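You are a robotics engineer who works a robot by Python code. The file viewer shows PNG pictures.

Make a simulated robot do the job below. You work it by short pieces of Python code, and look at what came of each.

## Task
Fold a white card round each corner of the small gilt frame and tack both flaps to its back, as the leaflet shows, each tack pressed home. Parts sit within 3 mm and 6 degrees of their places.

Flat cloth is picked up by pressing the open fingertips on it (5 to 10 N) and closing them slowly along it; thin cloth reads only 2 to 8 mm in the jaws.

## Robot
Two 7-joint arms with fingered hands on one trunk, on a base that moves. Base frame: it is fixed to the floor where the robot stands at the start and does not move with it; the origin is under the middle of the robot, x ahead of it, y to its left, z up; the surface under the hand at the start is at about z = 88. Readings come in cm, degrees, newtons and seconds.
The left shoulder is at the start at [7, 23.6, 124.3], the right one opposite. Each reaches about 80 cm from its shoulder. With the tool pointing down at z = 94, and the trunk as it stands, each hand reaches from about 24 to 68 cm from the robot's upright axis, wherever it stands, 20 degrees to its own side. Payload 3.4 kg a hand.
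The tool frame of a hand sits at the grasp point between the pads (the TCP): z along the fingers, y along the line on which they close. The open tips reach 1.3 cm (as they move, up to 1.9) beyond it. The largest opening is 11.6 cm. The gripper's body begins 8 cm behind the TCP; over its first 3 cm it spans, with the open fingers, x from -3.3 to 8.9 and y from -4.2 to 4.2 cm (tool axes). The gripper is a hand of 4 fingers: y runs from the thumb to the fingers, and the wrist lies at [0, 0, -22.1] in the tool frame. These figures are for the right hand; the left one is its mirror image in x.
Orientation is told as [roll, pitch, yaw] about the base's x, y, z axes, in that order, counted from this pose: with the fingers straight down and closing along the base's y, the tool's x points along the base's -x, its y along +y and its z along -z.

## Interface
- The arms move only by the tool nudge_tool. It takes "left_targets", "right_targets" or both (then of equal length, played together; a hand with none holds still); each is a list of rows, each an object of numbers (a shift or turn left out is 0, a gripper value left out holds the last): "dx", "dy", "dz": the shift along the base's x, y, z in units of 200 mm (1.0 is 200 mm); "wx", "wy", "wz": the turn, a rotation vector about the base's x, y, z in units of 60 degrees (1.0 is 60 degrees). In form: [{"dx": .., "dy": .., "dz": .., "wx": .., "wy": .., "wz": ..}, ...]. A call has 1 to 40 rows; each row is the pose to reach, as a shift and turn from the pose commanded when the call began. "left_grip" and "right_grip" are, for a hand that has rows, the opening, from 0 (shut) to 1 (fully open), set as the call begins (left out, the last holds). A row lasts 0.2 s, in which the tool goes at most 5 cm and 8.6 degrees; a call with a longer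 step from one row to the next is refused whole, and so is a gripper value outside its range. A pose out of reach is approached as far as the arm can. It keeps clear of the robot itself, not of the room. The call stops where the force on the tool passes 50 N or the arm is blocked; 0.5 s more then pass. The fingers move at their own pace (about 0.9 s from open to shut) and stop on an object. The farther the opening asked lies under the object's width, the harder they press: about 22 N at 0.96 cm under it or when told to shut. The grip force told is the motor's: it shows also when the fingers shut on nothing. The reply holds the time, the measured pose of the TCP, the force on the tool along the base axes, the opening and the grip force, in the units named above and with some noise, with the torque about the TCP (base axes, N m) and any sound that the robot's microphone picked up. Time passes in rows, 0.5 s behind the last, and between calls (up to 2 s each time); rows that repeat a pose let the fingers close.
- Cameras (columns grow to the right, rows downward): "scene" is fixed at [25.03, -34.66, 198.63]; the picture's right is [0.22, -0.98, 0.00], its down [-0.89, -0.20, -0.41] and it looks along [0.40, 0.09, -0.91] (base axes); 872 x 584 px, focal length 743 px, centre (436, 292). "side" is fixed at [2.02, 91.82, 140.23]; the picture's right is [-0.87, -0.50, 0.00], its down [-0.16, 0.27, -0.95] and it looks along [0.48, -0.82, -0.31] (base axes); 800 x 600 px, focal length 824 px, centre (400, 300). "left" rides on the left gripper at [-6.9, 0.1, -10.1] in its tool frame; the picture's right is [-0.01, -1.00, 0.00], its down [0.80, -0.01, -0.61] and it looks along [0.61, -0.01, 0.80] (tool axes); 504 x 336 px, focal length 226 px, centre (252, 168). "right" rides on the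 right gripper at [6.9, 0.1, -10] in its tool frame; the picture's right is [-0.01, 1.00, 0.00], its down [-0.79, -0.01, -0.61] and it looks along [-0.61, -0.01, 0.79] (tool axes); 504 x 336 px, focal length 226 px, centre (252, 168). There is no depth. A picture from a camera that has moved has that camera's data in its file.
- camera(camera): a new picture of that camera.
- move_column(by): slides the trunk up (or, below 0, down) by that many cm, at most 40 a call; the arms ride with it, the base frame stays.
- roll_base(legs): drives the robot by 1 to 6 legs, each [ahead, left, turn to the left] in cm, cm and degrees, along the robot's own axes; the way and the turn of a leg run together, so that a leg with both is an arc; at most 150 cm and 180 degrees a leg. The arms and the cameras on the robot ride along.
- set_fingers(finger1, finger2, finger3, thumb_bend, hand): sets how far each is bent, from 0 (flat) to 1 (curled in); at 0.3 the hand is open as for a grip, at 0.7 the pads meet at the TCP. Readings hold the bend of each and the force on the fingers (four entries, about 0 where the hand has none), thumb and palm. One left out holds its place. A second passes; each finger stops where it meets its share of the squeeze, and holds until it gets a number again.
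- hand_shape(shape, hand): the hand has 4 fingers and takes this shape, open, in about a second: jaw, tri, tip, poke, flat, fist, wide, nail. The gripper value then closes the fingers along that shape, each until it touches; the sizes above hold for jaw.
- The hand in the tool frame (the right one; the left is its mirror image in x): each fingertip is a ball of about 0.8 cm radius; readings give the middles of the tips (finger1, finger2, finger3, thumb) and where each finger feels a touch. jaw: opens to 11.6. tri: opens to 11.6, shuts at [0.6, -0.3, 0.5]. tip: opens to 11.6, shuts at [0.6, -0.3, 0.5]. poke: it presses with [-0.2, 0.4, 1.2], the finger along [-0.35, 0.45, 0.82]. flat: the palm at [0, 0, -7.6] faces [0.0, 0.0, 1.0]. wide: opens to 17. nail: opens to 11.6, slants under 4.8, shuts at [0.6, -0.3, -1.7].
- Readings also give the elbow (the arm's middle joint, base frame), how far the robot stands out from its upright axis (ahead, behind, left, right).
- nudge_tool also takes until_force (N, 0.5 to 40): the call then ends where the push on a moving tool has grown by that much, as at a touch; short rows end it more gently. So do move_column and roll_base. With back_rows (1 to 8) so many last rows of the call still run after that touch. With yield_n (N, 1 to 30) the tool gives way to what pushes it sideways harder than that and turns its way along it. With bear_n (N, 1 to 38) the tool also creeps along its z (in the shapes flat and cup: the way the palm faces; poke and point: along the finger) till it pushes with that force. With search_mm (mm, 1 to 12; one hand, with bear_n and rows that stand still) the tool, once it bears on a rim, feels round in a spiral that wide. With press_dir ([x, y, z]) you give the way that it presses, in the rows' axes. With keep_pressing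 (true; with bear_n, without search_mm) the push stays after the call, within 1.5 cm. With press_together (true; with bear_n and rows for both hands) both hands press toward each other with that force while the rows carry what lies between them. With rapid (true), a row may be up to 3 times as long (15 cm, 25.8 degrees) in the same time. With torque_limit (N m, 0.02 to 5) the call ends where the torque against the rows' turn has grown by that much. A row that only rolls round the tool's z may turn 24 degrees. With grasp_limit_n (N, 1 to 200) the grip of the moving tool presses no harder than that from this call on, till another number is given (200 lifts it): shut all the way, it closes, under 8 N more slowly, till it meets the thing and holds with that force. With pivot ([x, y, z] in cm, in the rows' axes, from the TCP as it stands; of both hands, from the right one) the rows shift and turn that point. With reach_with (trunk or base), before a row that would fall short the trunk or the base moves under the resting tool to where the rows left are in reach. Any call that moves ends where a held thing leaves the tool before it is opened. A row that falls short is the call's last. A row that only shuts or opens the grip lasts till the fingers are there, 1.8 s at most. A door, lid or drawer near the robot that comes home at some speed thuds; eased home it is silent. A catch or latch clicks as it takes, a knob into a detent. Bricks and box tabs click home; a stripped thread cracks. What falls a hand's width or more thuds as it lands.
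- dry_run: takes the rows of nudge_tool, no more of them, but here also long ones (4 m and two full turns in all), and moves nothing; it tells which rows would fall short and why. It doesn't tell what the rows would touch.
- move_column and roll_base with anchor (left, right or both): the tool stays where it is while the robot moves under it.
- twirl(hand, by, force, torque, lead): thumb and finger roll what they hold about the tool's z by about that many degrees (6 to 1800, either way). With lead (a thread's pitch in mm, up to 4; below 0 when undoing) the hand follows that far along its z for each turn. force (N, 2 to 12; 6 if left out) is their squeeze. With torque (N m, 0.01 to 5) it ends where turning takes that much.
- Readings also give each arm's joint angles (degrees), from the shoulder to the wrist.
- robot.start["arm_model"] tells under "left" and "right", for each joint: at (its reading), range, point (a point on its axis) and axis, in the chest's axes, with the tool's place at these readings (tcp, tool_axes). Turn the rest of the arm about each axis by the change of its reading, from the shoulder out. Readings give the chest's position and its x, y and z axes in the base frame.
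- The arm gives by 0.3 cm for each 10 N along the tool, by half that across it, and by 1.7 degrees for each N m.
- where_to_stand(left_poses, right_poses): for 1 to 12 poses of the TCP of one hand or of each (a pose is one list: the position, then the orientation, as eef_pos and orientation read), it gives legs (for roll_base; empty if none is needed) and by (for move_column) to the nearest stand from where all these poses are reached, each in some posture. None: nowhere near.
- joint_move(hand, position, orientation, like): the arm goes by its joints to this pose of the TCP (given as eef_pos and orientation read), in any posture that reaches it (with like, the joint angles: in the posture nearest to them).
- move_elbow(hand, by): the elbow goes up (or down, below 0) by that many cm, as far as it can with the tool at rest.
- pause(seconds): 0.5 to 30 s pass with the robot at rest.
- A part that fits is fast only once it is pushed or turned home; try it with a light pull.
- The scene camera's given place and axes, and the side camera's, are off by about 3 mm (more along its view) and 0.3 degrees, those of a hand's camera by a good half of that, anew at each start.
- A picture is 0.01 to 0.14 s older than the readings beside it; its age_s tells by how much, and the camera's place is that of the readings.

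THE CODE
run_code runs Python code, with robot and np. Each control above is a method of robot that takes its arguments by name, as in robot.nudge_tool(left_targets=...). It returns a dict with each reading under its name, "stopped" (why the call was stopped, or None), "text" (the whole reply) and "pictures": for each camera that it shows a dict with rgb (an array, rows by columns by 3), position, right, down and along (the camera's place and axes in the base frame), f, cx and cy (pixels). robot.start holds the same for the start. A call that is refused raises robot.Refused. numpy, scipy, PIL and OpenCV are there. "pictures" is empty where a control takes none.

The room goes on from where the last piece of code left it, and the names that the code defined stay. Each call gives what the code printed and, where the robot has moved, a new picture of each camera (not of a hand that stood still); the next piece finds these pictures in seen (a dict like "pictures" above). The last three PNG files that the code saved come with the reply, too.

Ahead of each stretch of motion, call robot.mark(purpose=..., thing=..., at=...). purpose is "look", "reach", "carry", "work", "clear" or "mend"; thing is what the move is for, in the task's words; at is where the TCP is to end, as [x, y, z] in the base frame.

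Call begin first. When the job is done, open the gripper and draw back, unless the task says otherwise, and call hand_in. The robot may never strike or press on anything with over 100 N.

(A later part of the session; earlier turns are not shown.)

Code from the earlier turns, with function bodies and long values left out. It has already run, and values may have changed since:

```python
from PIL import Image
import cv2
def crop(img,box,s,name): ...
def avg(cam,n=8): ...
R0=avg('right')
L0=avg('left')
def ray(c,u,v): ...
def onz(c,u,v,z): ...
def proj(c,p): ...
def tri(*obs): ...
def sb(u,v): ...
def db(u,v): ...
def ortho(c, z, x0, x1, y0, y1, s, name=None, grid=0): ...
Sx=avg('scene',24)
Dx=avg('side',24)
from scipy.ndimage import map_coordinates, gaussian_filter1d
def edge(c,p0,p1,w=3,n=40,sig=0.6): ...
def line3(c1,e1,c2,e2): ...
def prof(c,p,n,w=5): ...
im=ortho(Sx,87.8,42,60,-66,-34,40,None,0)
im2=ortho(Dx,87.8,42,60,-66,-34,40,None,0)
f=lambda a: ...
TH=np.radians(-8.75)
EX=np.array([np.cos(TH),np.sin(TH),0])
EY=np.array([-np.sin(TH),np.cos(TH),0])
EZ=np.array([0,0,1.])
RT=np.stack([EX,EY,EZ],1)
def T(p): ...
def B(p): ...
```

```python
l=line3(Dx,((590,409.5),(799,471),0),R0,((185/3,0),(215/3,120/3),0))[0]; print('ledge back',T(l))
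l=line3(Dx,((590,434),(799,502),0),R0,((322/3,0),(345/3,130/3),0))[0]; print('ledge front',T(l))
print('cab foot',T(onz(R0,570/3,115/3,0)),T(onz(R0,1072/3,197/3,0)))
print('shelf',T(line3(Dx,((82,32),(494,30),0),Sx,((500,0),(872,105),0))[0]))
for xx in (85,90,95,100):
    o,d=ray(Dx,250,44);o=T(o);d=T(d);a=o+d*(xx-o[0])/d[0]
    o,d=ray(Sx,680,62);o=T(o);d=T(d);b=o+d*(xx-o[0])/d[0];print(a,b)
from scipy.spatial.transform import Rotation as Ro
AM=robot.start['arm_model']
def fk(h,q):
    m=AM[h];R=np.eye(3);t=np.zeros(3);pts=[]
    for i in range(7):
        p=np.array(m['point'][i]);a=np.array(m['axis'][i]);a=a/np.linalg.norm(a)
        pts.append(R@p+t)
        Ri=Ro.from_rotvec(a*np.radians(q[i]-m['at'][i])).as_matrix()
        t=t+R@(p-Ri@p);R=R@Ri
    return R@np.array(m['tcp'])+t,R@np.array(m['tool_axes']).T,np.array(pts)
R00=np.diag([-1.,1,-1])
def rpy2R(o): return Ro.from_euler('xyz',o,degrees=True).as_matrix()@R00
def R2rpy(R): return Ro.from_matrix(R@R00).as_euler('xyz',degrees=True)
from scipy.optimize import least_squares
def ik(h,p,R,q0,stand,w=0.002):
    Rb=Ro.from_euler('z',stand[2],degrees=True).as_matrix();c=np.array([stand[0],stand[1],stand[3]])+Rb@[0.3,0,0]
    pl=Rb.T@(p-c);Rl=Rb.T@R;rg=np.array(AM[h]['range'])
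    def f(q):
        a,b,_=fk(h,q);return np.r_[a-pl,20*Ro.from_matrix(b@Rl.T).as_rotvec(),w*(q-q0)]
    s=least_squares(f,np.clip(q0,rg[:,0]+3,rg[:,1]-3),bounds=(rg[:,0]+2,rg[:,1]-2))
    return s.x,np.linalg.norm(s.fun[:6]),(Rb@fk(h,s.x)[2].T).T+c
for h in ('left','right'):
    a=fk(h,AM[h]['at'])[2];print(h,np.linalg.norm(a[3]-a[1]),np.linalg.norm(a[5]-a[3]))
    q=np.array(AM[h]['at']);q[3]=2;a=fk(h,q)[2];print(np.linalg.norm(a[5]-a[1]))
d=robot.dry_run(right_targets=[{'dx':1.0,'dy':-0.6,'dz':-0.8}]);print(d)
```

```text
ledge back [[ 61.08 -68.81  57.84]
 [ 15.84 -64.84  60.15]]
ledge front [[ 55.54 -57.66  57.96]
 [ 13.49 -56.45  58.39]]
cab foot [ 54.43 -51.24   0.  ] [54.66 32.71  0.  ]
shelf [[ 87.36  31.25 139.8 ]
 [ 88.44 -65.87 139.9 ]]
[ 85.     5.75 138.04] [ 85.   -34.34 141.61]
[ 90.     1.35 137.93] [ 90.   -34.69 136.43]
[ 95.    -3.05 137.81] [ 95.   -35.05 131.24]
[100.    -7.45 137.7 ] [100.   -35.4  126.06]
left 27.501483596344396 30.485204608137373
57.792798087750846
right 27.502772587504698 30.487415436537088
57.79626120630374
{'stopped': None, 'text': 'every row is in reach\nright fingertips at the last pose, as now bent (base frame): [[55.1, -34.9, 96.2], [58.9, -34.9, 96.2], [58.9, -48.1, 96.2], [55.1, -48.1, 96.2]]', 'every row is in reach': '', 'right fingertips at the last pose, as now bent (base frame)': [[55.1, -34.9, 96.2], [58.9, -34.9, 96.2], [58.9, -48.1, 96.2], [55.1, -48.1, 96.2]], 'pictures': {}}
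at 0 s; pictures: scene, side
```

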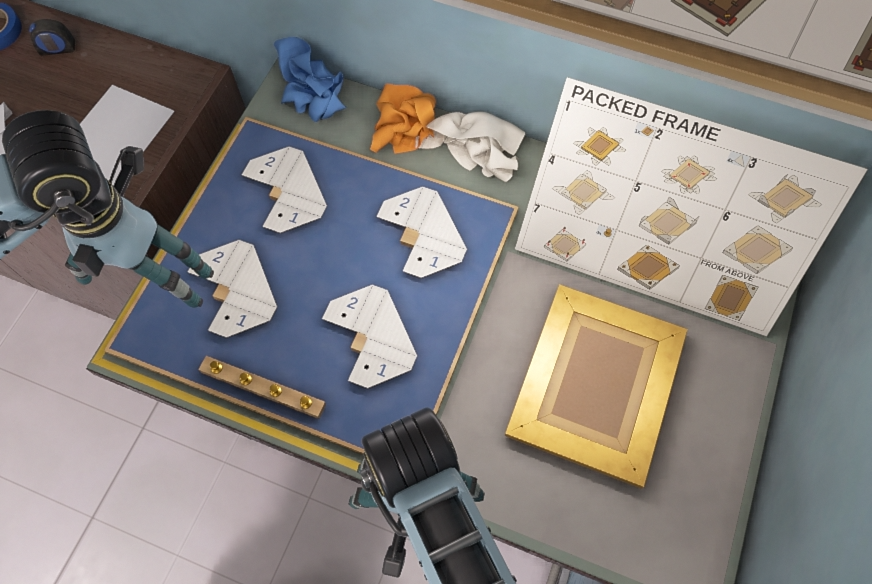

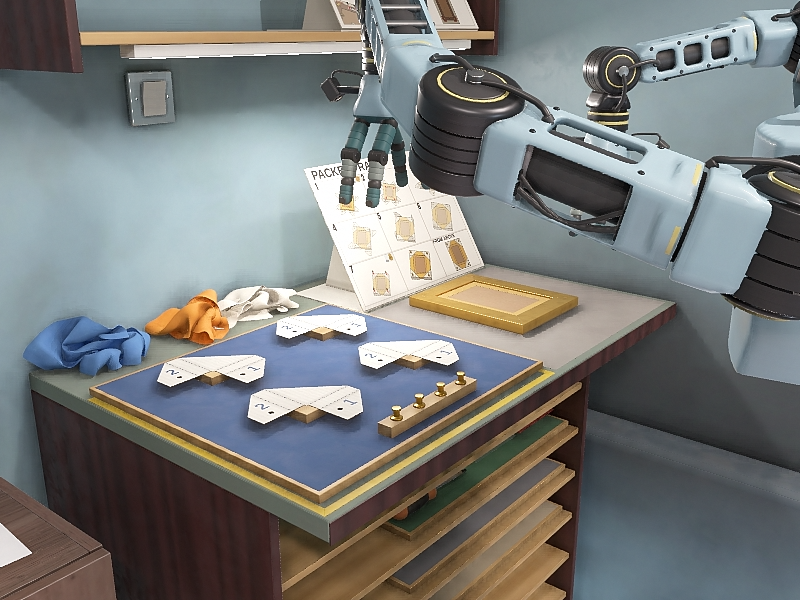

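```python
CARD=np.array([(0.16,8.67),(-2.48,8.67),(-7.5,3.62),(-7.5,0.38),(0.1,0.38),(0.39,0.1),(0.39,-7.32),(3.64,-7.32),(8.68,-2.28),(8.68,0.15)])
def R2(a): a=np.radians(a);return np.array([[np.cos(a),-np.sin(a)],[np.sin(a),np.cos(a)]])
def place(pts,pose,z):
    q=np.array(pts,float)@R2(pose[2]).T+pose[:2];return np.c_[q,np.full(len(q),z)]@RT.T
def segs(poly,idx=None):
    n=len(poly);return [(poly[i],poly[(i+1)%n]) for i in (idx if idx is not None else range(n))]
def fit(c,sg,pose,z,ws=(4,2.5,1.5),step=0.35,minG=4,show=None,mask=None,ret=False):
    pose=np.array(pose,float);im=c['rgb'].astype(float)
    pts=[];nr=[]
    for a,b in sg:
        a=np.array(a,float);b=np.array(b,float);L=np.linalg.norm(b-a)
        if L<1:continue
        t=(b-a)/L
        for s in np.arange(0.35,L-0.3,step): pts.append(a+t*s);nr.append(t)
    pts=np.array(pts);nr=np.array(nr)
    for w in ws:
        uv=proj(c,place(pts,pose,z));t=proj(c,place(pts+0.1*nr,pose,z))-uv;t/=np.linalg.norm(t,axis=1)[:,None];n=np.c_[-t[:,1],t[:,0]]
        ss=np.arange(-w-1,w+1.01,.1);xy=uv[:,None]+ss[None,:,None]*n[:,None]
        pr=np.stack([map_coordinates(im[...,ch],[xy[...,1]-.5,xy[...,0]-.5],order=1,mode='nearest') for ch in range(3)],-1)
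        g=np.linalg.norm(gaussian_filter1d(pr,6,axis=1,order=1,mode='nearest'),axis=2)[:,10:-10]*10
        k=g.argmax(1);ok=(g.max(1)>minG)&(k>0)&(k<g.shape[1]-1)&(uv[:,0]>2)&(uv[:,1]>2)&(uv[:,0]<im.shape[1]-2)&(uv[:,1]<im.shape[0]-2)
        if mask is not None: ok&=mask(uv)
        e=uv+ss[10:-10][k][:,None]*n
        f=lambda p:(((proj(c,place(pts,p,z))-e)*n).sum(1))[ok]
        s=least_squares(f,pose,loss='cauchy',f_scale=0.4);pose=s.x
    if show:
        lo=np.maximum(uv.min(0)-15,0).astype(int);hi=np.minimum(uv.max(0)+15,[im.shape[1],im.shape[0]]).astype(int);sc=min(8,1000/max(hi-lo))
        I=np.array(Image.fromarray(c['rgb']).crop((*lo,*hi)).resize((int((hi-lo)[0]*sc),int((hi-lo)[1]*sc)),Image.LANCZOS))
        for q,o in zip(proj(c,place(pts,pose,z)),ok): cv2.circle(I,tuple(((q-lo)*sc).astype(int).tolist()),2,(255,0,0) if o else (0,0,255),-1)
        Image.fromarray(I).save(show)
    return pose,int(ok.sum()),len(ok),round(float(np.median(np.abs(s.fun))),2)
CP={}
for n,p in dict(A=(84.3,5.7),B=(81.5,-19.0),C=(64.9,8.2),D=(61.9,-15.05)).items():
    r=fit(Sx,segs(CARD),[*T([*p,0])[:2],-90],90.52);CP[n]=r[0];print(n,r, fit(Dx,segs(CARD),r[0],90.52))
FR=np.array([(13,10.5),(-13,10.5),(-13,-10.5),(13,-10.5)])
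FI=np.array([(9.4,6.9),(-9.4,6.9),(-9.4,-6.9),(9.4,-6.9)])
FH=np.array([(11.05,8.55),(-11.05,8.55),(-11.05,-8.55),(11.05,-8.55)])
r=fit(Sx,segs(FR),[70.4,-41.3,0],89.82,ws=(2,1),show='a.png');print(r);F0=r[0]
print([T(onz(Sx,490+u/5,270+v/5,89.82))[:2]-F0[:2] for u,v in [(384,141),(158,780),(723,997),(913,328),(418,206),(235,748),(683,917),(845,357)]])
def gpt(p): return np.r_[p[:2]+R2(p[2])@np.array([1,1])*2.1/2**.5,90.8]
for st in [(17,-12,-25),(20,-12,-20),(20,-10,-25),(22,-12,-15),(22,-14,-20),(23,-13,-10)]:
    out={}
    for h,sg in (('L',1),('R',-1)):
        sh=np.array(st[:2])+R2(st[2])@[7,23.6*sg];out[h]=sh
    d=lambda h,p:round(float(np.linalg.norm(out[h]-np.array(p)[:2])),1)
    print(st,out['L'],out['R'],{k:d('L',gpt(v)) for k,v in CP.items()},'corner',d('L',(47,-41)),d('R',(45,-41)),'frame',d('R',F0),'tack',d('L',(50.8,13.5)))
```

```text
A (array([ 82.47,  18.55, -89.85]), 139, 139, 0.1) (array([ 82.9 ,  18.59, -89.99]), 139, 139, 0.11)
B (array([ 83.41,  -6.16, -89.82]), 139, 139, 0.1) (array([ 83.68,  -6.1 , -90.11]), 138, 139, 0.2)
C (array([ 62.89,  18.13, -89.86]), 136, 139, 0.1) (array([ 63.31,  18.16, -89.95]), 139, 139, 0.1)
D (array([ 63.46,  -5.47, -89.87]), 139, 139, 0.1) (array([ 63.75,  -5.4 , -90.12]), 139, 139, 0.19)
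(array([ 70.39, -41.25,  -0.12]), 264, 264, 0.1)
[array([11.16,  8.62]), array([-11.05,   8.68]), array([-11.1,  -8.6]), array([11.11, -8.65]), array([9.41, 6.95]), array([-9.3 ,  6.86]), array([-9.28, -6.9 ]), array([ 9.4 , -6.91])]
(17, -12, -25) [33.32  6.43] [ 13.37 -36.35] {'A': 51.7, 'B': 53.5, 'C': 32.7, 'D': 34.3} corner 49.4 32.0 frame 57.2 tack 18.9
(20, -12, -20) [34.65  7.78] [ 18.51 -36.57] {'A': 50.2, 'B': 52.6, 'C': 31.0, 'D': 33.7} corner 50.3 26.9 frame 52.1 tack 17.1
(20, -10, -25) [36.32  8.43] [ 16.37 -34.35] {'A': 48.4, 'B': 51.2, 'C': 29.2, 'D': 32.5} corner 50.6 29.4 frame 54.5 tack 15.3
(22, -12, -15) [34.87  8.98] [ 22.65 -36.61] {'A': 49.8, 'B': 52.7, 'C': 30.5, 'D': 34.0} corner 51.4 22.8 frame 48.0 tack 16.6
(22, -14, -20) [36.65  5.78] [ 20.51 -38.57] {'A': 48.6, 'B': 50.1, 'C': 29.8, 'D': 31.0} corner 47.9 24.6 frame 50.0 tack 16.1
(23, -13, -10) [33.99  9.03] [ 25.8  -37.46] {'A': 50.6, 'B': 53.6, 'C': 31.3, 'D': 34.8} corner 51.7 19.5 frame 44.8 tack 17.4
at 0 s; pictures: a.png
```

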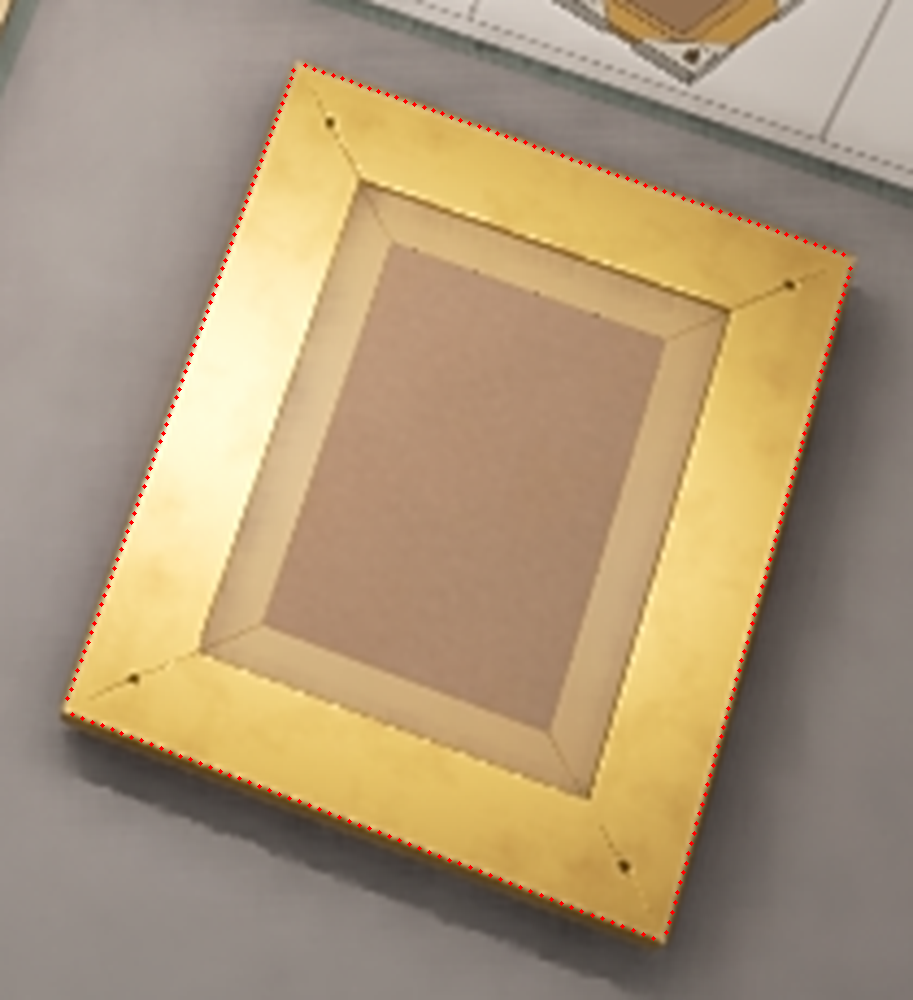

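```python
def RZ(a): return Ro.from_euler('z',a,degrees=True).as_matrix()
def ori(yaw,tilt=0,head=0):
    # table-frame: yaw about z, then fingers tilted by 'tilt' toward heading 'head'; returns base-frame R
    ax=RZ(head)@np.array([0,-1.,0])
    return RT@Ro.from_rotvec(ax*np.radians(tilt)).as_matrix()@RZ(yaw)@R00
rng=np.random.default_rng(0)
def sols(h,p,R,st,zc,n=14):
    stand=[*B([st[0],st[1],0])[:2],st[2]+np.degrees(TH),zc];rg=np.array(AM[h]['range']);out=[]
    for i in range(n):
        q0=np.array([rng.uniform(-40,110),rng.uniform(0,110),rng.uniform(-90,90),80,rng.uniform(-90,90),60*(1 if i%4 else -1),0])
        q,e,P_=ik(h,B(p),R,q0,stand)
        if e<0.15: out.append((q,T(P_[3]),T(P_[5])))
    return out
tests=[('left','A',(84,17.1,90.9),ori(45)),('left','B',(84.9,-7.6,90.9),ori(45)),('left','drop',(47,-41,88.6),ori(90)),('left','tack',(50.8,8.5,92),ori(0)),('left','tack4',(50.8,-1.5,92),ori(0)),
 ('left','fold2',(42,-36,87),ori(-45,45,-45)),('right','frame',(70.4,-41.3,90.3),ori(0)),('right','fold1',(41,-46,87),ori(20,45,20)),('right','fold1b',(49,-43,91),ori(20,45,20))]
for st,zc in [((19,-12,-22),124.3),((18,-12,-20),121)]:
    print(st,zc)
    for h,n,p,R in tests:
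        s=sols(h,p,R,st,zc,8)
        s.sort(key=lambda a:a[1][2])
        print(n,len(s),*([ (a[0].round(0),a[1].round(0)) for a in (s[0],s[-1])] if s else []))
```

```text
(19, -12, -22) 124.3
A 8 (array([  44.,   13.,   39.,   65.,  -19., -106.,  114.]), array([ 56.,   7., 107.])) (array([ 81.,  66., -99.,  65., -86.,  73., -25.]), array([ 56.,  25., 122.]))
B 8 (array([ 57., -15.,  43.,  55., -43., -97., 134.]), array([ 54.,  -6., 111.])) (array([  92.,   31., -120.,   55.,  -71.,   68.,   -4.]), array([ 62.,   9., 124.]))
drop 2 (array([ 56., -17., -80.,  65.,  52., -93., -80.]), array([ 50., -11., 111.])) (array([ 61., -17., -85.,  65.,  60., -90., -77.]), array([ 51., -11., 112.]))
tack 0
tack4 0
fold2 7 (array([ -4.,  -0., -72., 107., 144.,  75., -43.]), array([33.,  5., 97.])) (array([  85.,  -21., -129.,  107., -150.,   80.,   39.]), array([ 53., -13., 120.]))
frame 5 (array([  54.,   -6.,  -26.,   47., -162.,   99.,   92.]), array([ 40., -41., 111.])) (array([  82.,    8., -101.,   47.,  -88.,   76.,  107.]), array([ 41., -47., 120.]))
fold1 5 (array([ -42.,   11.,   19.,  134., -124.,   66.,   36.]), array([ -0., -36., 103.])) (array([ -9.,  95., -48., 134., -25., -13.,  -7.]), array([  8., -63., 124.]))
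fold1b 6 (array([ -25.,    9.,    7.,  135., -140.,   75.,   51.]), array([  7., -38.,  99.])) (array([ 49.,  82., -90., 135.,  27., -26., -51.]), array([ 11., -63., 120.]))
(18, -12, -20) 121
A 8 (array([  42.,   37.,   -2.,   60.,   29., -107.,  138.]), array([ 54.,  17., 107.])) (array([-63., 145.,  -1.,  61., -18.,  54., -47.]), array([ 58.,  15., 129.]))
B 7 (array([  57.,    9.,  -10.,   48.,   14., -104.,  157.]), array([ 57.,   3., 109.])) (array([  98.,   23., -130.,   48.,  -58.,   69.,   -9.]), array([ 60.,   7., 123.]))
drop 7 (array([  54.,  -21.,  -71.,   64., -134.,  100.,   95.]), array([ 48., -11., 107.])) (array([  74.,  -18.,  -93.,   64., -105.,   85.,  103.]), array([ 51., -11., 114.]))
tack 0
tack4 0
fold2 8 (array([  6.,  -0., -77., 111., 151.,  83., -41.]), array([35.,  4., 94.])) (array([  93.,  -21., -126.,  111., -145.,   78.,   38.]), array([ 52., -12., 121.]))
frame 6 (array([  55.,   -6.,  -20.,   50.,   14., -104.,  -90.]), array([ 40., -41., 108.])) (array([  77.,   11.,  -83.,   50., -102.,   85.,  108.]), array([ 41., -48., 115.]))
fold1 7 (array([  99.,  110., -145.,  139., -132.,   19.,   92.]), array([  1., -59., 118.])) (array([ -8., 105., -48., 139., -34., -15.,   9.]), array([ 10., -63., 126.]))
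fold1b 7 (array([ -22.,   10.,    9.,  139., -139.,   81.,   56.]), array([  8., -39.,  95.])) (array([ 38.,  87., -72., 139.,  36., -29., -56.]), array([ 10., -63., 118.]))
at 0 s; pictures: none, as the robot has not moved
```

```python
tests=[('left','A',(84,17.1,90.9),ori(45)),('left','drop',(47,-40,88.6),ori(90)),('left','tack1',(50.8,13.5,92),ori(0)),('left','tack3',(50.8,3.5,92),ori(0)),('left','tack4',(50.8,-1.5,92),ori(0)),
 ('left','fold2',(42,-35,87),ori(-45,45,-45)),('left','frame',(70.4,-41.3,90.3),ori(0)),('right','frame',(66,-41.3,90.3),ori(0)),('right','fold1',(41,-45,87),ori(20,45,20)),('right','fold1b',(49,-42,91),ori(20,45,20))]
import time;t0=time.time()
for st,zc in [((15,-16,-35),131),((17,-15,-28),131)]:
    print(st,zc)
    for h,n,p,R in tests:
        s=sols(h,p,R,st,zc,8)
        s.sort(key=lambda a:a[1][2])
        print(n,len(s),*([ (a[0].round(0).tolist(),a[1].round(0).tolist()) for a in (s[0],s[-1])] if s else []))
print(time.time()-t0)
```

```text
(15, -16, -35) 131
A 7 ([32.0, 38.0, 41.0, 44.0, 3.0, -92.0, 117.0], [55.0, 7.0, 115.0]) ([90.0, 41.0, 145.0, 44.0, 44.0, 55.0, -80.0], [61.0, 4.0, 129.0])
drop 6 ([21.0, -3.0, -45.0, 86.0, 13.0, -103.0, -99.0], [42.0, -10.0, 106.0]) ([102.0, -12.0, -145.0, 86.0, -63.0, 36.0, 112.0], [52.0, -21.0, 134.0])
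tack1 8 ([-17.0, -17.0, 68.0, 135.0, 10.0, -113.0, 60.0], [26.0, -1.0, 105.0]) ([14.0, 123.0, -88.0, 135.0, -124.0, 20.0, -18.0], [46.0, 21.0, 143.0])
tack3 0
tack4 0
fold2 6 ([-1.0, 22.0, -70.0, 113.0, -34.0, -72.0, 158.0], [39.0, 5.0, 105.0]) ([-31.0, 1.0, -42.0, 113.0, 134.0, 50.0, -51.0], [23.0, 5.0, 106.0])
frame 6 ([57.0, -8.0, -20.0, 26.0, 12.0, -83.0, 141.0], [51.0, -18.0, 119.0]) ([72.0, 1.0, -97.0, 26.0, -91.0, 71.0, -28.0], [54.0, -17.0, 122.0])
frame 0
fold1 8 ([-24.0, 1.0, -4.0, 115.0, -143.0, 65.0, 31.0], [0.0, -35.0, 105.0]) ([49.0, 58.0, -103.0, 115.0, 7.0, -20.0, -42.0], [5.0, -64.0, 120.0])
fold1b 8 ([-12.0, -3.0, -14.0, 111.0, -155.0, 68.0, 44.0], [6.0, -36.0, 104.0]) ([43.0, 46.0, -85.0, 111.0, 30.0, -33.0, -63.0], [9.0, -62.0, 116.0])
(17, -15, -28) 131
A 8 ([39.0, 25.0, 44.0, 50.0, -11.0, -94.0, 114.0], [55.0, 7.0, 114.0]) ([93.0, 29.0, 145.0, 50.0, 44.0, 53.0, -78.0], [62.0, 5.0, 130.0])
drop 4 ([28.0, -9.0, -55.0, 76.0, -162.0, 100.0, 85.0], [43.0, -10.0, 108.0]) ([60.0, -0.0, -94.0, 76.0, -119.0, 80.0, 108.0], [54.0, -11.0, 117.0])
tack1 8 ([-64.0, 26.0, 40.0, 138.0, -134.0, 85.0, -65.0], [23.0, 24.0, 119.0]) ([-40.0, 138.0, -44.0, 138.0, 162.0, 14.0, 78.0], [56.0, 14.0, 144.0])
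tack3 0
tack4 0
fold2 7 ([-5.0, 13.0, -69.0, 107.0, 143.0, 67.0, -31.0], [35.0, 6.0, 104.0]) ([-46.0, -21.0, -35.0, 107.0, -49.0, -32.0, 104.0], [15.0, 0.0, 112.0])
frame 0
frame 4 ([58.0, -11.0, -55.0, 32.0, 40.0, -82.0, -82.0], [36.0, -44.0, 119.0]) ([77.0, -9.0, -115.0, 32.0, -77.0, 67.0, 103.0], [38.0, -45.0, 124.0])
fold1 7 ([-33.0, 13.0, 0.0, 121.0, -134.0, 55.0, 37.0], [-2.0, -39.0, 107.0]) ([38.0, 70.0, -97.0, 121.0, -9.0, -19.0, -28.0], [7.0, -64.0, 122.0])
fold1b 7 ([-19.0, 10.0, -11.0, 120.0, -148.0, 62.0, 52.0], [5.0, -40.0, 105.0]) ([65.0, 57.0, -113.0, 120.0, 6.0, -28.0, -27.0], [15.0, -65.0, 123.0])
39.516108751297
at 0 s; pictures: none, as the robot has not moved
```

```python
from scipy.spatial.transform import Slerp
ST={'r':robot.start}
def upd(r):
    if 'left_eef_pos' in r or 'right_eef_pos' in r:
        q=dict(ST['r']);q.update(r);ST['r']=q
    return r
def pose(h):
    r=ST['r'];return np.array(r[h+'_eef_pos'],float),rpy2R(r[h+'_orientation'])
def tips(h):
    p,R=pose(h);return T(p+np.array(ST['r'][h+'_fingertips'])@R.T)
def rep(r=None,hs=('left','right')):
    r=r or ST['r'];print('t',r.get('clock'),'stopped',r.get('stopped'),'base',r.get('robot x, y, heading'),'chest z',r['chest position'][2],[ (k,r[k]) for k in r if 'sound' in k or 'heard' in k])
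    for h in hs:
        p,R=pose(h)
        print(h,'T',T(p),'rpy',R2rpy(RT.T@R).round(1),'F',T(r[h+'_wrist_force']).round(1),'w',r[h+'_gripper_width'],'gf',r[h+'_finger_force'],'ff',r[h+'_finger forces'],'elbow',T(r[h+'_elbow']).round(1),'q',r[h+'_joint angles'])
def path(start,wps,n=None,v=3.5,w=7.0,ease=True):
    # wps: list of (pos base, R base); returns dense samples along the polyline, corners rounded
    Ps=[start[0]]+[np.array(a[0],float) for a in wps];Rs=[start[1]]+[a[1] for a in wps]
    c=[0]
    for i in range(1,len(Ps)):
        c.append(c[-1]+max(np.linalg.norm(Ps[i]-Ps[i-1])/v,np.degrees(Ro.from_matrix(Rs[i]@Rs[i-1].T).magnitude())/w,1e-4))
    c=np.array(c);need=max(1,int(np.ceil(c[-1]+(2 if ease and c[-1]>1.0 else 0))))
    if n is None: return need
    sp=np.ones(n)
    if ease and n>=3: sp[0]=sp[-1]=0.4
    if ease and n>=6: sp[0]=sp[-1]=0.3;sp[1]=sp[-2]=0.75
    s=np.minimum(np.cumsum(sp)/sp.sum()*c[-1],c[-1]);sl=Slerp(c,Ro.from_matrix(np.array(Rs)))
    Ps=np.array(Ps)
    return [(np.array([np.interp(x,c,Ps[:,k]) for k in range(3)]),sl(x).as_matrix()) for x in s]
def rows(start,ps):
    out=[]
    for p,R in ps:
        d=(p-start[0])/20;w=np.degrees(Ro.from_matrix(R@start[1].T).as_rotvec())/60
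        out.append(dict(dx=float(d[0]),dy=float(d[1]),dz=float(d[2]),wx=float(w[0]),wy=float(w[1]),wz=float(w[2])))
    return out
CMD={}
def go(L=None,R=None,lg=None,rg=None,v=3.5,w=7.0,hold=0,dry=False,cmd=False,ease=True,quiet=False,nmin=1,**kw):
    # waypoints in the table frame: (pos, R base)
    a={};st={};W={}
    for h,x in (('left',L),('right',R)):
        if x is not None:
            st[h]=CMD[h] if (cmd and h in CMD) else pose(h);W[h]=[(B(p),st[h][1] if Rm is None else Rm) for p,Rm in x]
    n=max([nmin]+[path(st[h],W[h],None,v,w,ease) for h in W])
    for h in W:
        ps=path(st[h],W[h],n,v,w,ease);ps+=[ps[-1]]*hold;a[h+'_targets']=rows(st[h],ps)
    if dry: return robot.dry_run(**a)['text']
    if lg is not None:a['left_grip']=float(lg/11.6)
    if rg is not None:a['right_grip']=float(rg/11.6)
    r=upd(robot.nudge_tool(**a,**kw))
    for h in W:
        if r['stopped'] or 'bear_n' in kw: CMD.pop(h,None)
        else: CMD[h]=W[h][-1]
    if not quiet: rep(r,list(W))
    if r['stopped']: print(r['text'].split('\n')[0])
    return r
def mark(p,t,at): robot.mark(purpose=p,thing=t,at=[round(float(x),1) for x in B(at)])
FST=(18,-15,-25)
h0=8.75+0.1;b0=T([-0.07,-0.13,0])[:2]
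def rel(p,yaw):
    q=R2(h0-FST[2])@(np.array(p[:2])-FST[:2])+b0;return (np.r_[q,p[2]],ori(yaw+h0-FST[2]))
gD=gpt(CP['D'])
Lw=rel((gD[0],gD[1],101),45);Rw=rel((67.5,-41.25,99),0)
print(Lw[0],Rw[0]);print(go([Lw],[Rw],dry=True))
```

```text
[ 34.46  32.7  101.  ] [55.68  5.63 99.  ]
right hand would fall short: row 8, 9, 10, 11, 12, 13 (row 8: joint 1, 2 at its end (1 is at the shoulder); short by 0.8 cm and 1.0 degrees; the last pose is in reach with the trunk moved by 5.0 cm; with reach_with the robot looks for a place from which the rows are in reach)
left fingertips at the last pose, as now bent (base frame): [[33.4, 31.3, 100.5], [32.1, 27.7, 100.5], [44.5, 23.2, 100.5], [45.8, 26.8, 100.5]]
right fingertips at the last pose, as now bent (base frame): [[51.2, 2.4, 98.6], [54.6, 4.0, 98.6], [60.2, -8.0, 98.6], [56.7, -9.6, 98.6]]
at 0 s; pictures: scene, side
```

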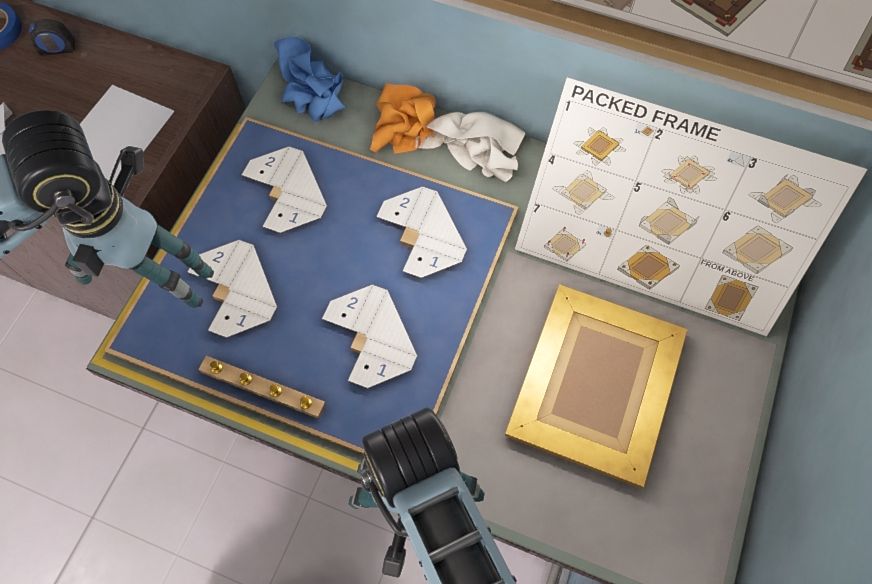

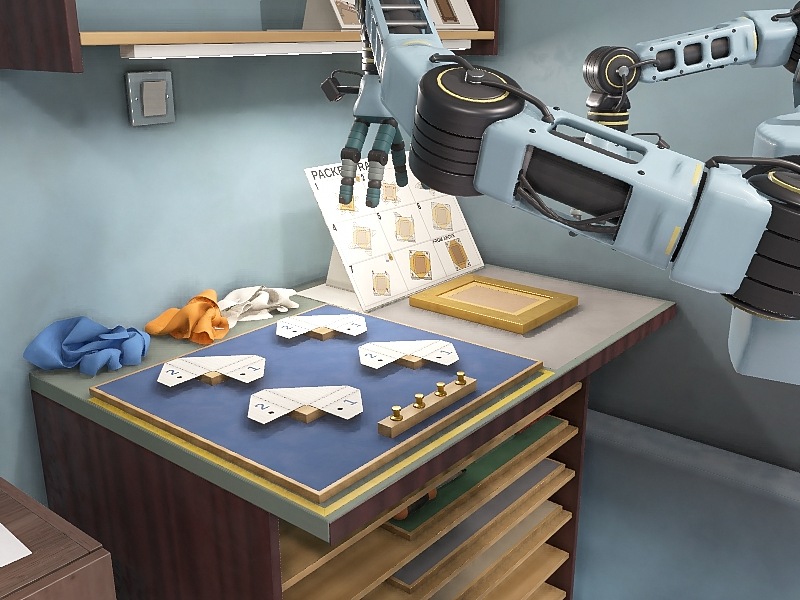

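```python
S_=[-0.07,-0.13,0.1,124.3]
Rw=rel((67.5,-41.25,100),0)
for q0 in ([82,8,-101,47,-88,76,107],[65,0,-70,55,-120,90,100],[90,0,-120,55,-70,70,100]):
    q,e,P_=ik('right',B(Rw[0]),Rw[1],np.array(q0,float),S_);print(q.round(0),round(e,2),P_[3],P_[5])
q,e,P_=ik('right',B(Rw[0]),Rw[1],np.array([82,8,-101,47,-88,76,107.]),S_);qR=q
qa=np.array(ST['r']['right_joint angles'])
for s in np.linspace(0,1,9):
    p,R,P_=fk('right',qa+(q-qa)*s);c=np.array([.25,-.1,124.3]);print(T(p+c),T(P_[3]+c),R[:,2])
```

```text
[ 91.   8. -97.  58. -85.  85. 115.] 0.0 [ 34.43 -24.39 124.73] [ 55.9   -2.9  122.14]
[  73.    5.  -64.   58. -117.  101.  112.] 0.0 [ 33.62 -23.24 117.69] [ 55.9   -2.9  122.14]
[ 102.    5. -116.   58.  -66.   75.  113.] 0.0 [ 34.09 -23.19 128.68] [ 55.9   -2.9  122.14]
[ 40.86 -23.49 112.91] [ 18.42 -43.77 139.49] [ 0.01 -0.   -1.  ]
[ 44.44 -27.94 112.46] [ 16.38 -47.52 133.42] [ 0.1   0.2  -0.97]
[ 47.11 -29.44 109.17] [ 16.81 -48.91 126.55] [ 0.14  0.39 -0.91]
[ 49.57 -26.65 104.62] [ 19.71 -47.83 120.37] [ 0.12  0.54 -0.84]
[ 51.61 -20.03 100.68] [ 24.41 -44.47 116.15] [ 0.04  0.62 -0.78]
[ 52.65 -11.49  98.28] [ 29.74 -39.28 114.68] [-0.08  0.62 -0.78]
[52.84 -3.47 97.3 ] [ 34.41 -32.86 116.07] [-0.17  0.51 -0.84]
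[53.39  2.32 97.59] [ 37.3  -25.86 119.76] [-0.16  0.29 -0.94]
[ 55.71   5.57 100.  ] [ 37.72 -18.91 124.73] [-0. -0. -1.]
at 0 s; pictures: none, as the robot has not moved
```

```python
mark('reach','white card',(gD[0],gD[1],101))
go([Lw],lg=10.0)
Rw=rel((67.5,-41.25,105),0)
q,e,P_=ik('right',B(Rw[0]),Rw[1],np.array([85,8,-90,55,-92,88,112.]),S_);print(q,e)
mark('reach','gilt frame',(67.5,-41.25,105))
r=upd(robot.joint_move(hand='right',position=B(Rw[0]).tolist(),orientation=R2rpy(Rw[1]).tolist(),like=q.tolist()));rep(r);print(r['text'])
```

```text
t 3.9 stopped None base [-0.07, -0.13, 0.1] chest z 124.23 []
left T [ 34.3   32.9  101.05] rpy [ 0.  -0.1 78.6] F [-0.4 -0.2  0.5] w 10.03 gf 0.1 ff [0.0, 0.0, 0.0, 0.0, 0.1, 0.1] elbow [ 10.   51.1 124.6] q [92.8, 73.6, -94.9, 124.8, -90.8, 87.8, 31.1]
[ 91.6    7.87 -87.22  58.23 -90.08  93.43 115.41] 0.0001245490392684526
t 8.1 stopped None base [-0.07, -0.13, 0.1] chest z 124.02 []
left T [ 34.27  33.   101.08] rpy [ 0.  -0.1 78.6] F [0.6 0.1 0.8] w 10.03 gf 0.0 ff [0.0, 0.0, 0.1, 0.0, 0.0, 0.0] elbow [  9.5  51.  124.2] q [93.1, 73.7, -94.6, 125.1, -90.4, 88.2, 31.2]
right T [ 55.82   5.68 104.98] rpy [ 0.2  0.  34. ] F [ 0.8 -0.3  0.1] w 11.61 gf 0.0 ff [0.0, 0.0, 0.0, 0.0, 0.0, 0.0] elbow [ 37.8 -18.9 125.5] q [92.6, 8.2, -87.9, 59.2, -89.1, 93.3, 115.8]
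clock: 8.1
left_eef_pos: [38.89, 27.4, 101.08]
left_orientation: [0.0, -0.1, 69.9]
left_wrist_force: [0.6, 0.0, 0.8]
left_torque: [0.03, 0.0, 0.0]
left_gripper_width: 10.03
left_finger_force: 0.0
left_shape: jaw
left_bend: [0.36, 0.36, 0.36, 0.36]
left_finger forces: [0.0, 0.0, 0.1, 0.0, 0.0, 0.0]
left_fingertips: [[-1.84, 5.77, 0.5], [1.84, 5.81, 0.51], [1.86, -5.81, 0.53], [-1.94, -5.77, 0.5]]
left_joint angles: [93.1, 73.7, -94.6, 125.1, -90.4, 88.2, 31.2]
left_elbow: [17.16, 48.94, 124.16]
right_eef_pos: [56.03, -2.88, 104.98]
right_orientation: [0.2, 0.0, 25.2]
right_wrist_force: [0.7, -0.4, 0.1]
right_torque: [0.03, -0.02, 0.01]
right_gripper_width: 11.61
right_finger_force: 0.0
right_shape: jaw
right_bend: [0.3, 0.3, 0.3, 0.3]
right_finger forces: [0.0, 0.0, 0.0, 0.0, 0.0, 0.0]
right_fingertips: [[1.83, 6.55, 0.46], [-1.9, 6.59, 0.55], [-1.9, -6.62, 0.48], [1.91, -6.59, 0.46]]
right_joint angles: [92.6, 8.2, -87.9, 59.2, -89.1, 93.3, 115.8]
right_elbow: [34.49, -24.45, 125.46]
trunk travel left (down, up): [-75.0, 19.0]
robot x, y, heading: [-0.07, -0.13, 0.1]
stands out: [61.7, 26.3, 55.7, 31.2]
chest position: [0.32, 0.16, 124.02]
chest axes: [[1.0, 0.0, -0.0029], [0.0, 1.0, -0.0011], [0.0029, 0.0011, 1.0]]
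at 8 s; pictures: scene, right, left, side
```

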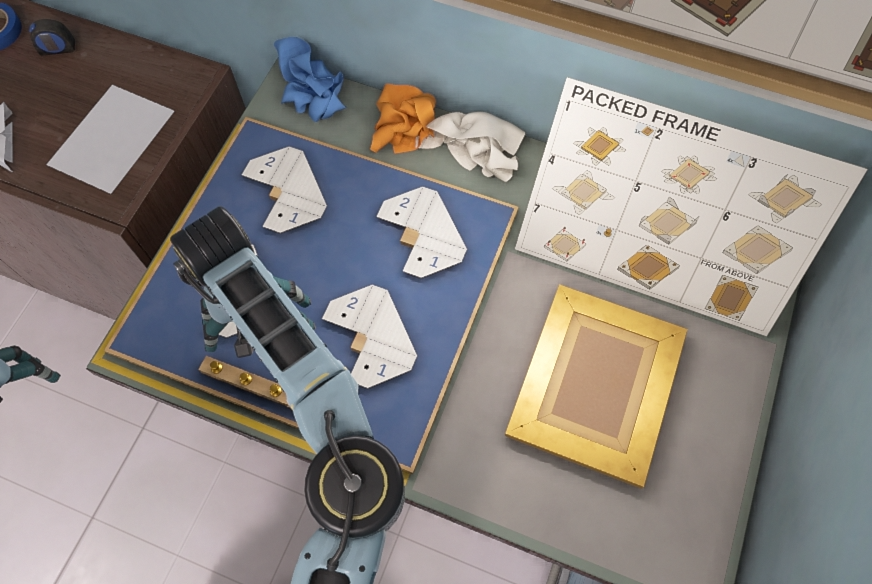

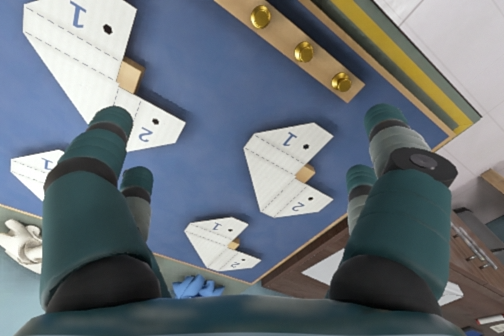

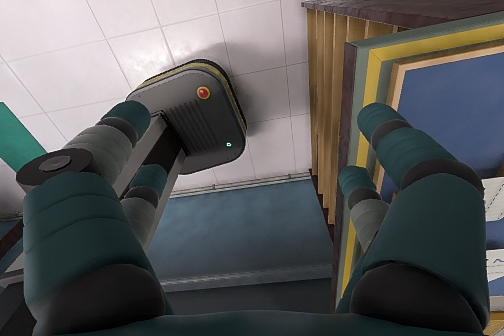

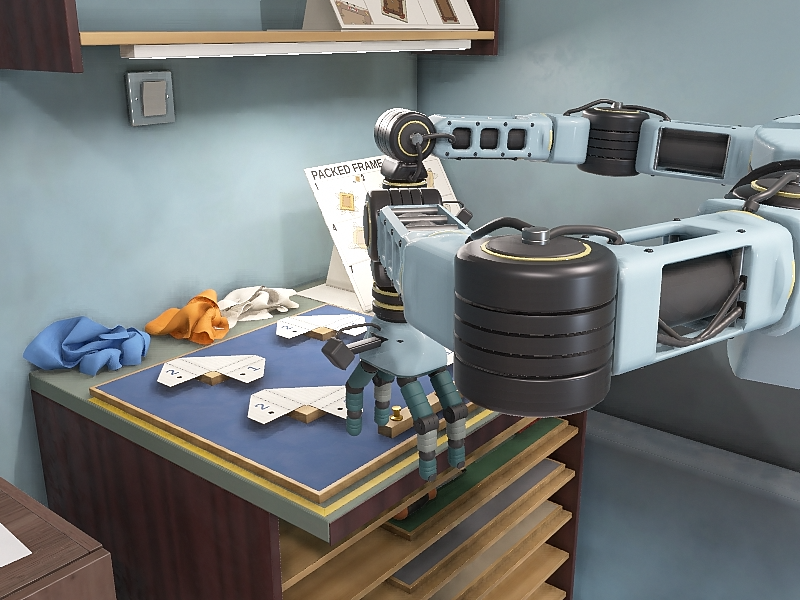

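```python
R1=avg('right',6);S1=avg('scene',6);D1=avg('side',6);tip1={h:tips(h) for h in ('left','right')}
for n in 'CD':
    print(n,CP[n],fit(R1,segs(CARD,None if n=='C' else [0,3,4,5,6,7,8,9]),CP[n],90.52,ws=(8,4,2)))
def drive(st,purpose,thing,at,**kw):
    x,y,h=ST['r']['robot x, y, heading'];tg=B([st[0],st[1],0])[:2];dh=st[2]+np.degrees(TH)-h
    d=R2(-h-dh/2)@(tg-[x,y])/np.sinc(dh/360)
    mark(purpose,thing,at)
    r=upd(robot.roll_base(legs=[[float(d[0]),float(d[1]),float(dh)]],**kw));CMD.clear();rep(r)
    x,y,h=r['robot x, y, heading'];print('stand',T([x,y,0])[:2],h-np.degrees(TH));return r
drive(FST,'reach','gilt frame',(67.5,-41.25,105));
```

```text
C [ 62.89  18.13 -89.86] (array([ 63.39,  18.24, -90.33]), 139, 139, 0.41)
D [ 63.46  -5.47 -89.87] (array([ 63.97,  -5.78, -90.04]), 80, 112, 0.3)
t 10.6 stopped None base [15.67, -17.32, -33.2] chest z 124.01 []
left T [ 64.94  -6.36 101.04] rpy [ 0.2 -0.1 45.2] F [ 0.6 -0.2  0.5] w 10.03 gf 0.1 ff [0.0, 0.2, 0.0, 0.0, 0.0, 0.1] elbow [ 54.7  22.4 124.2] q [93.0, 73.6, -94.6, 125.0, -90.4, 88.2, 31.2]
right T [ 67.88 -40.9  104.82] rpy [0.2 0.1 0.4] F [-1.1 -0.6 -0.1] w 11.61 gf 0.2 ff [0.0, 0.1, 0.0, 0.0, 0.0, 0.0] elbow [ 39.3 -51.6 125.2] q [92.5, 8.4, -87.8, 59.3, -89.1, 93.2, 115.9]
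stand [ 18.12 -14.73] -24.450000000000003
at 11 s; pictures: scene, right, left, side
```

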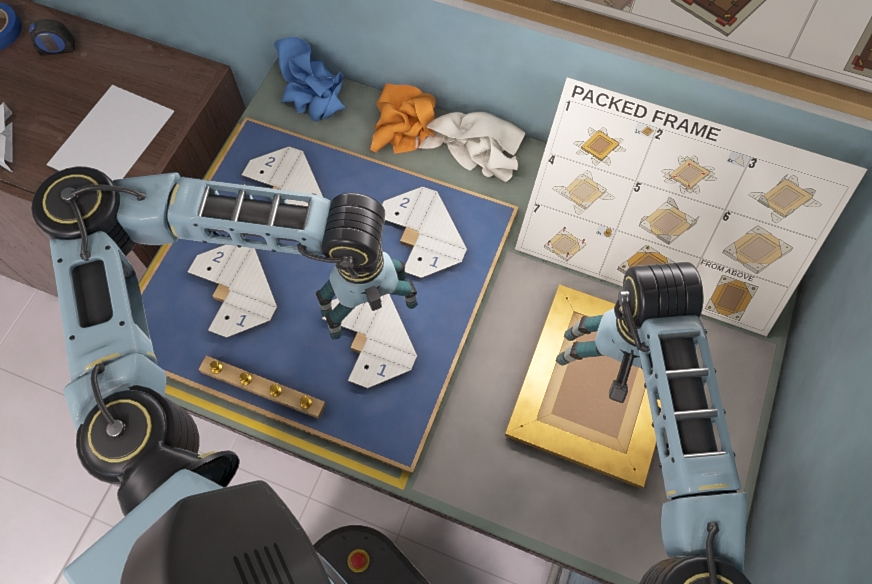

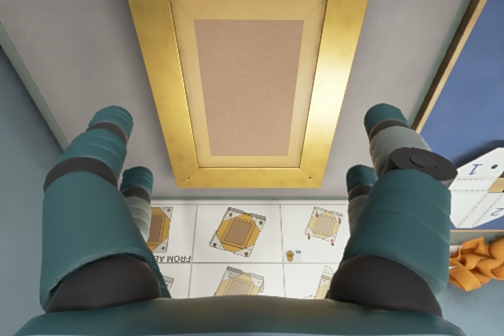

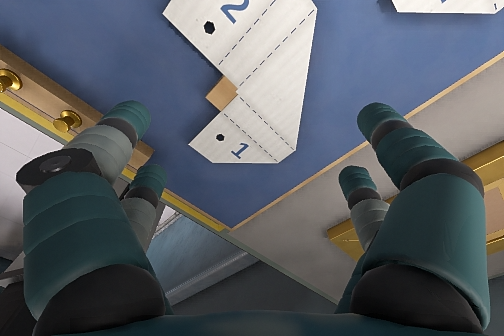

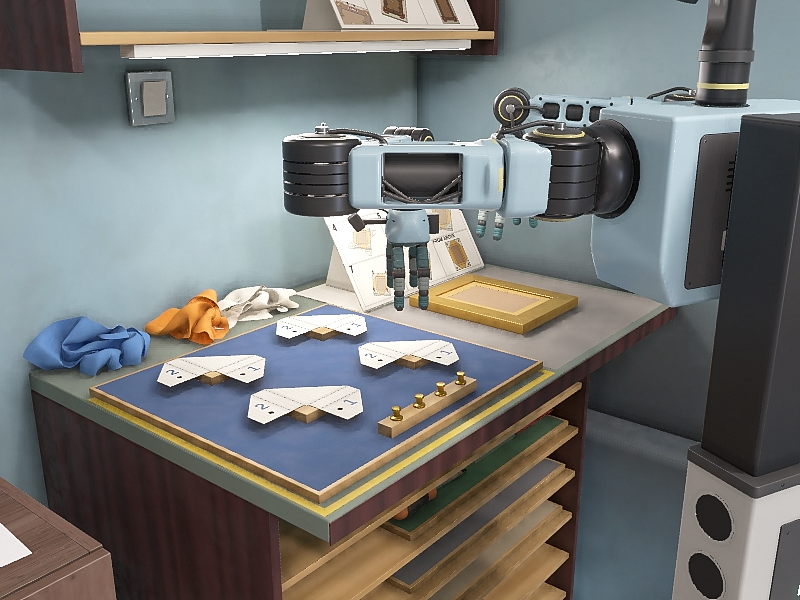

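```python
S2=avg('scene',6);D2=avg('side',6);R2_=avg('right',6);L2=avg('left',6)
def overlay(c,pts,box,s,name=None,rad=0.8):
    I=np.array(Image.fromarray(c['rgb']).crop(box).resize((int((box[2]-box[0])*s),int((box[3]-box[1])*s)),Image.LANCZOS))
    for p in pts:
        q=(proj(c,B(p))-box[:2])*s;d=(B(p)-c['position'])@c['along']
        cv2.circle(I,tuple(np.round(q).astype(int).tolist()),max(1,int(rad*c['f']/d*s)),(255,0,0),1)
    if name: Image.fromarray(I).save(name)
    return I
al=np.r_[tips('left'),tips('right')]
overlay(D2,al,(380,200,550,320),8,'a.png')
I1=overlay(S2,al,(310,250,430,350),8);I2=overlay(S2,al,(545,290,645,390),8);Image.fromarray(np.hstack([I1,I2])).save('b.png')
I1=overlay(L2,tips('left'),(0,0,504,240),3);I2=overlay(R2_,tips('right'),(0,0,504,240),3);Image.fromarray(np.vstack([I1,I2])).save('c.png')
for z in (90.2,90.52,90.8):
    print(z,fit(L2,segs(CARD),CP['D'],z,ws=(10,5,2)),fit(R2_,segs(FR),F0,z-0.7,ws=(8,4,2)))
```

```text
90.2 (array([ 63.75,  -5.69, -90.34]), 88, 139, 0.32) (array([ 71.27, -40.86,  -0.25]), 125, 264, 0.01)
90.52 (array([ 63.85,  -5.47, -90.28]), 96, 139, 0.31) (array([ 70.98, -41.  ,  -0.25]), 123, 264, 0.02)
90.8 (array([ 63.92,  -5.28, -90.39]), 106, 139, 0.31) (array([ 70.72, -41.11,  -0.31]), 138, 264, 0.05)
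at 11 s; pictures: a.png, b.png, c.png
```

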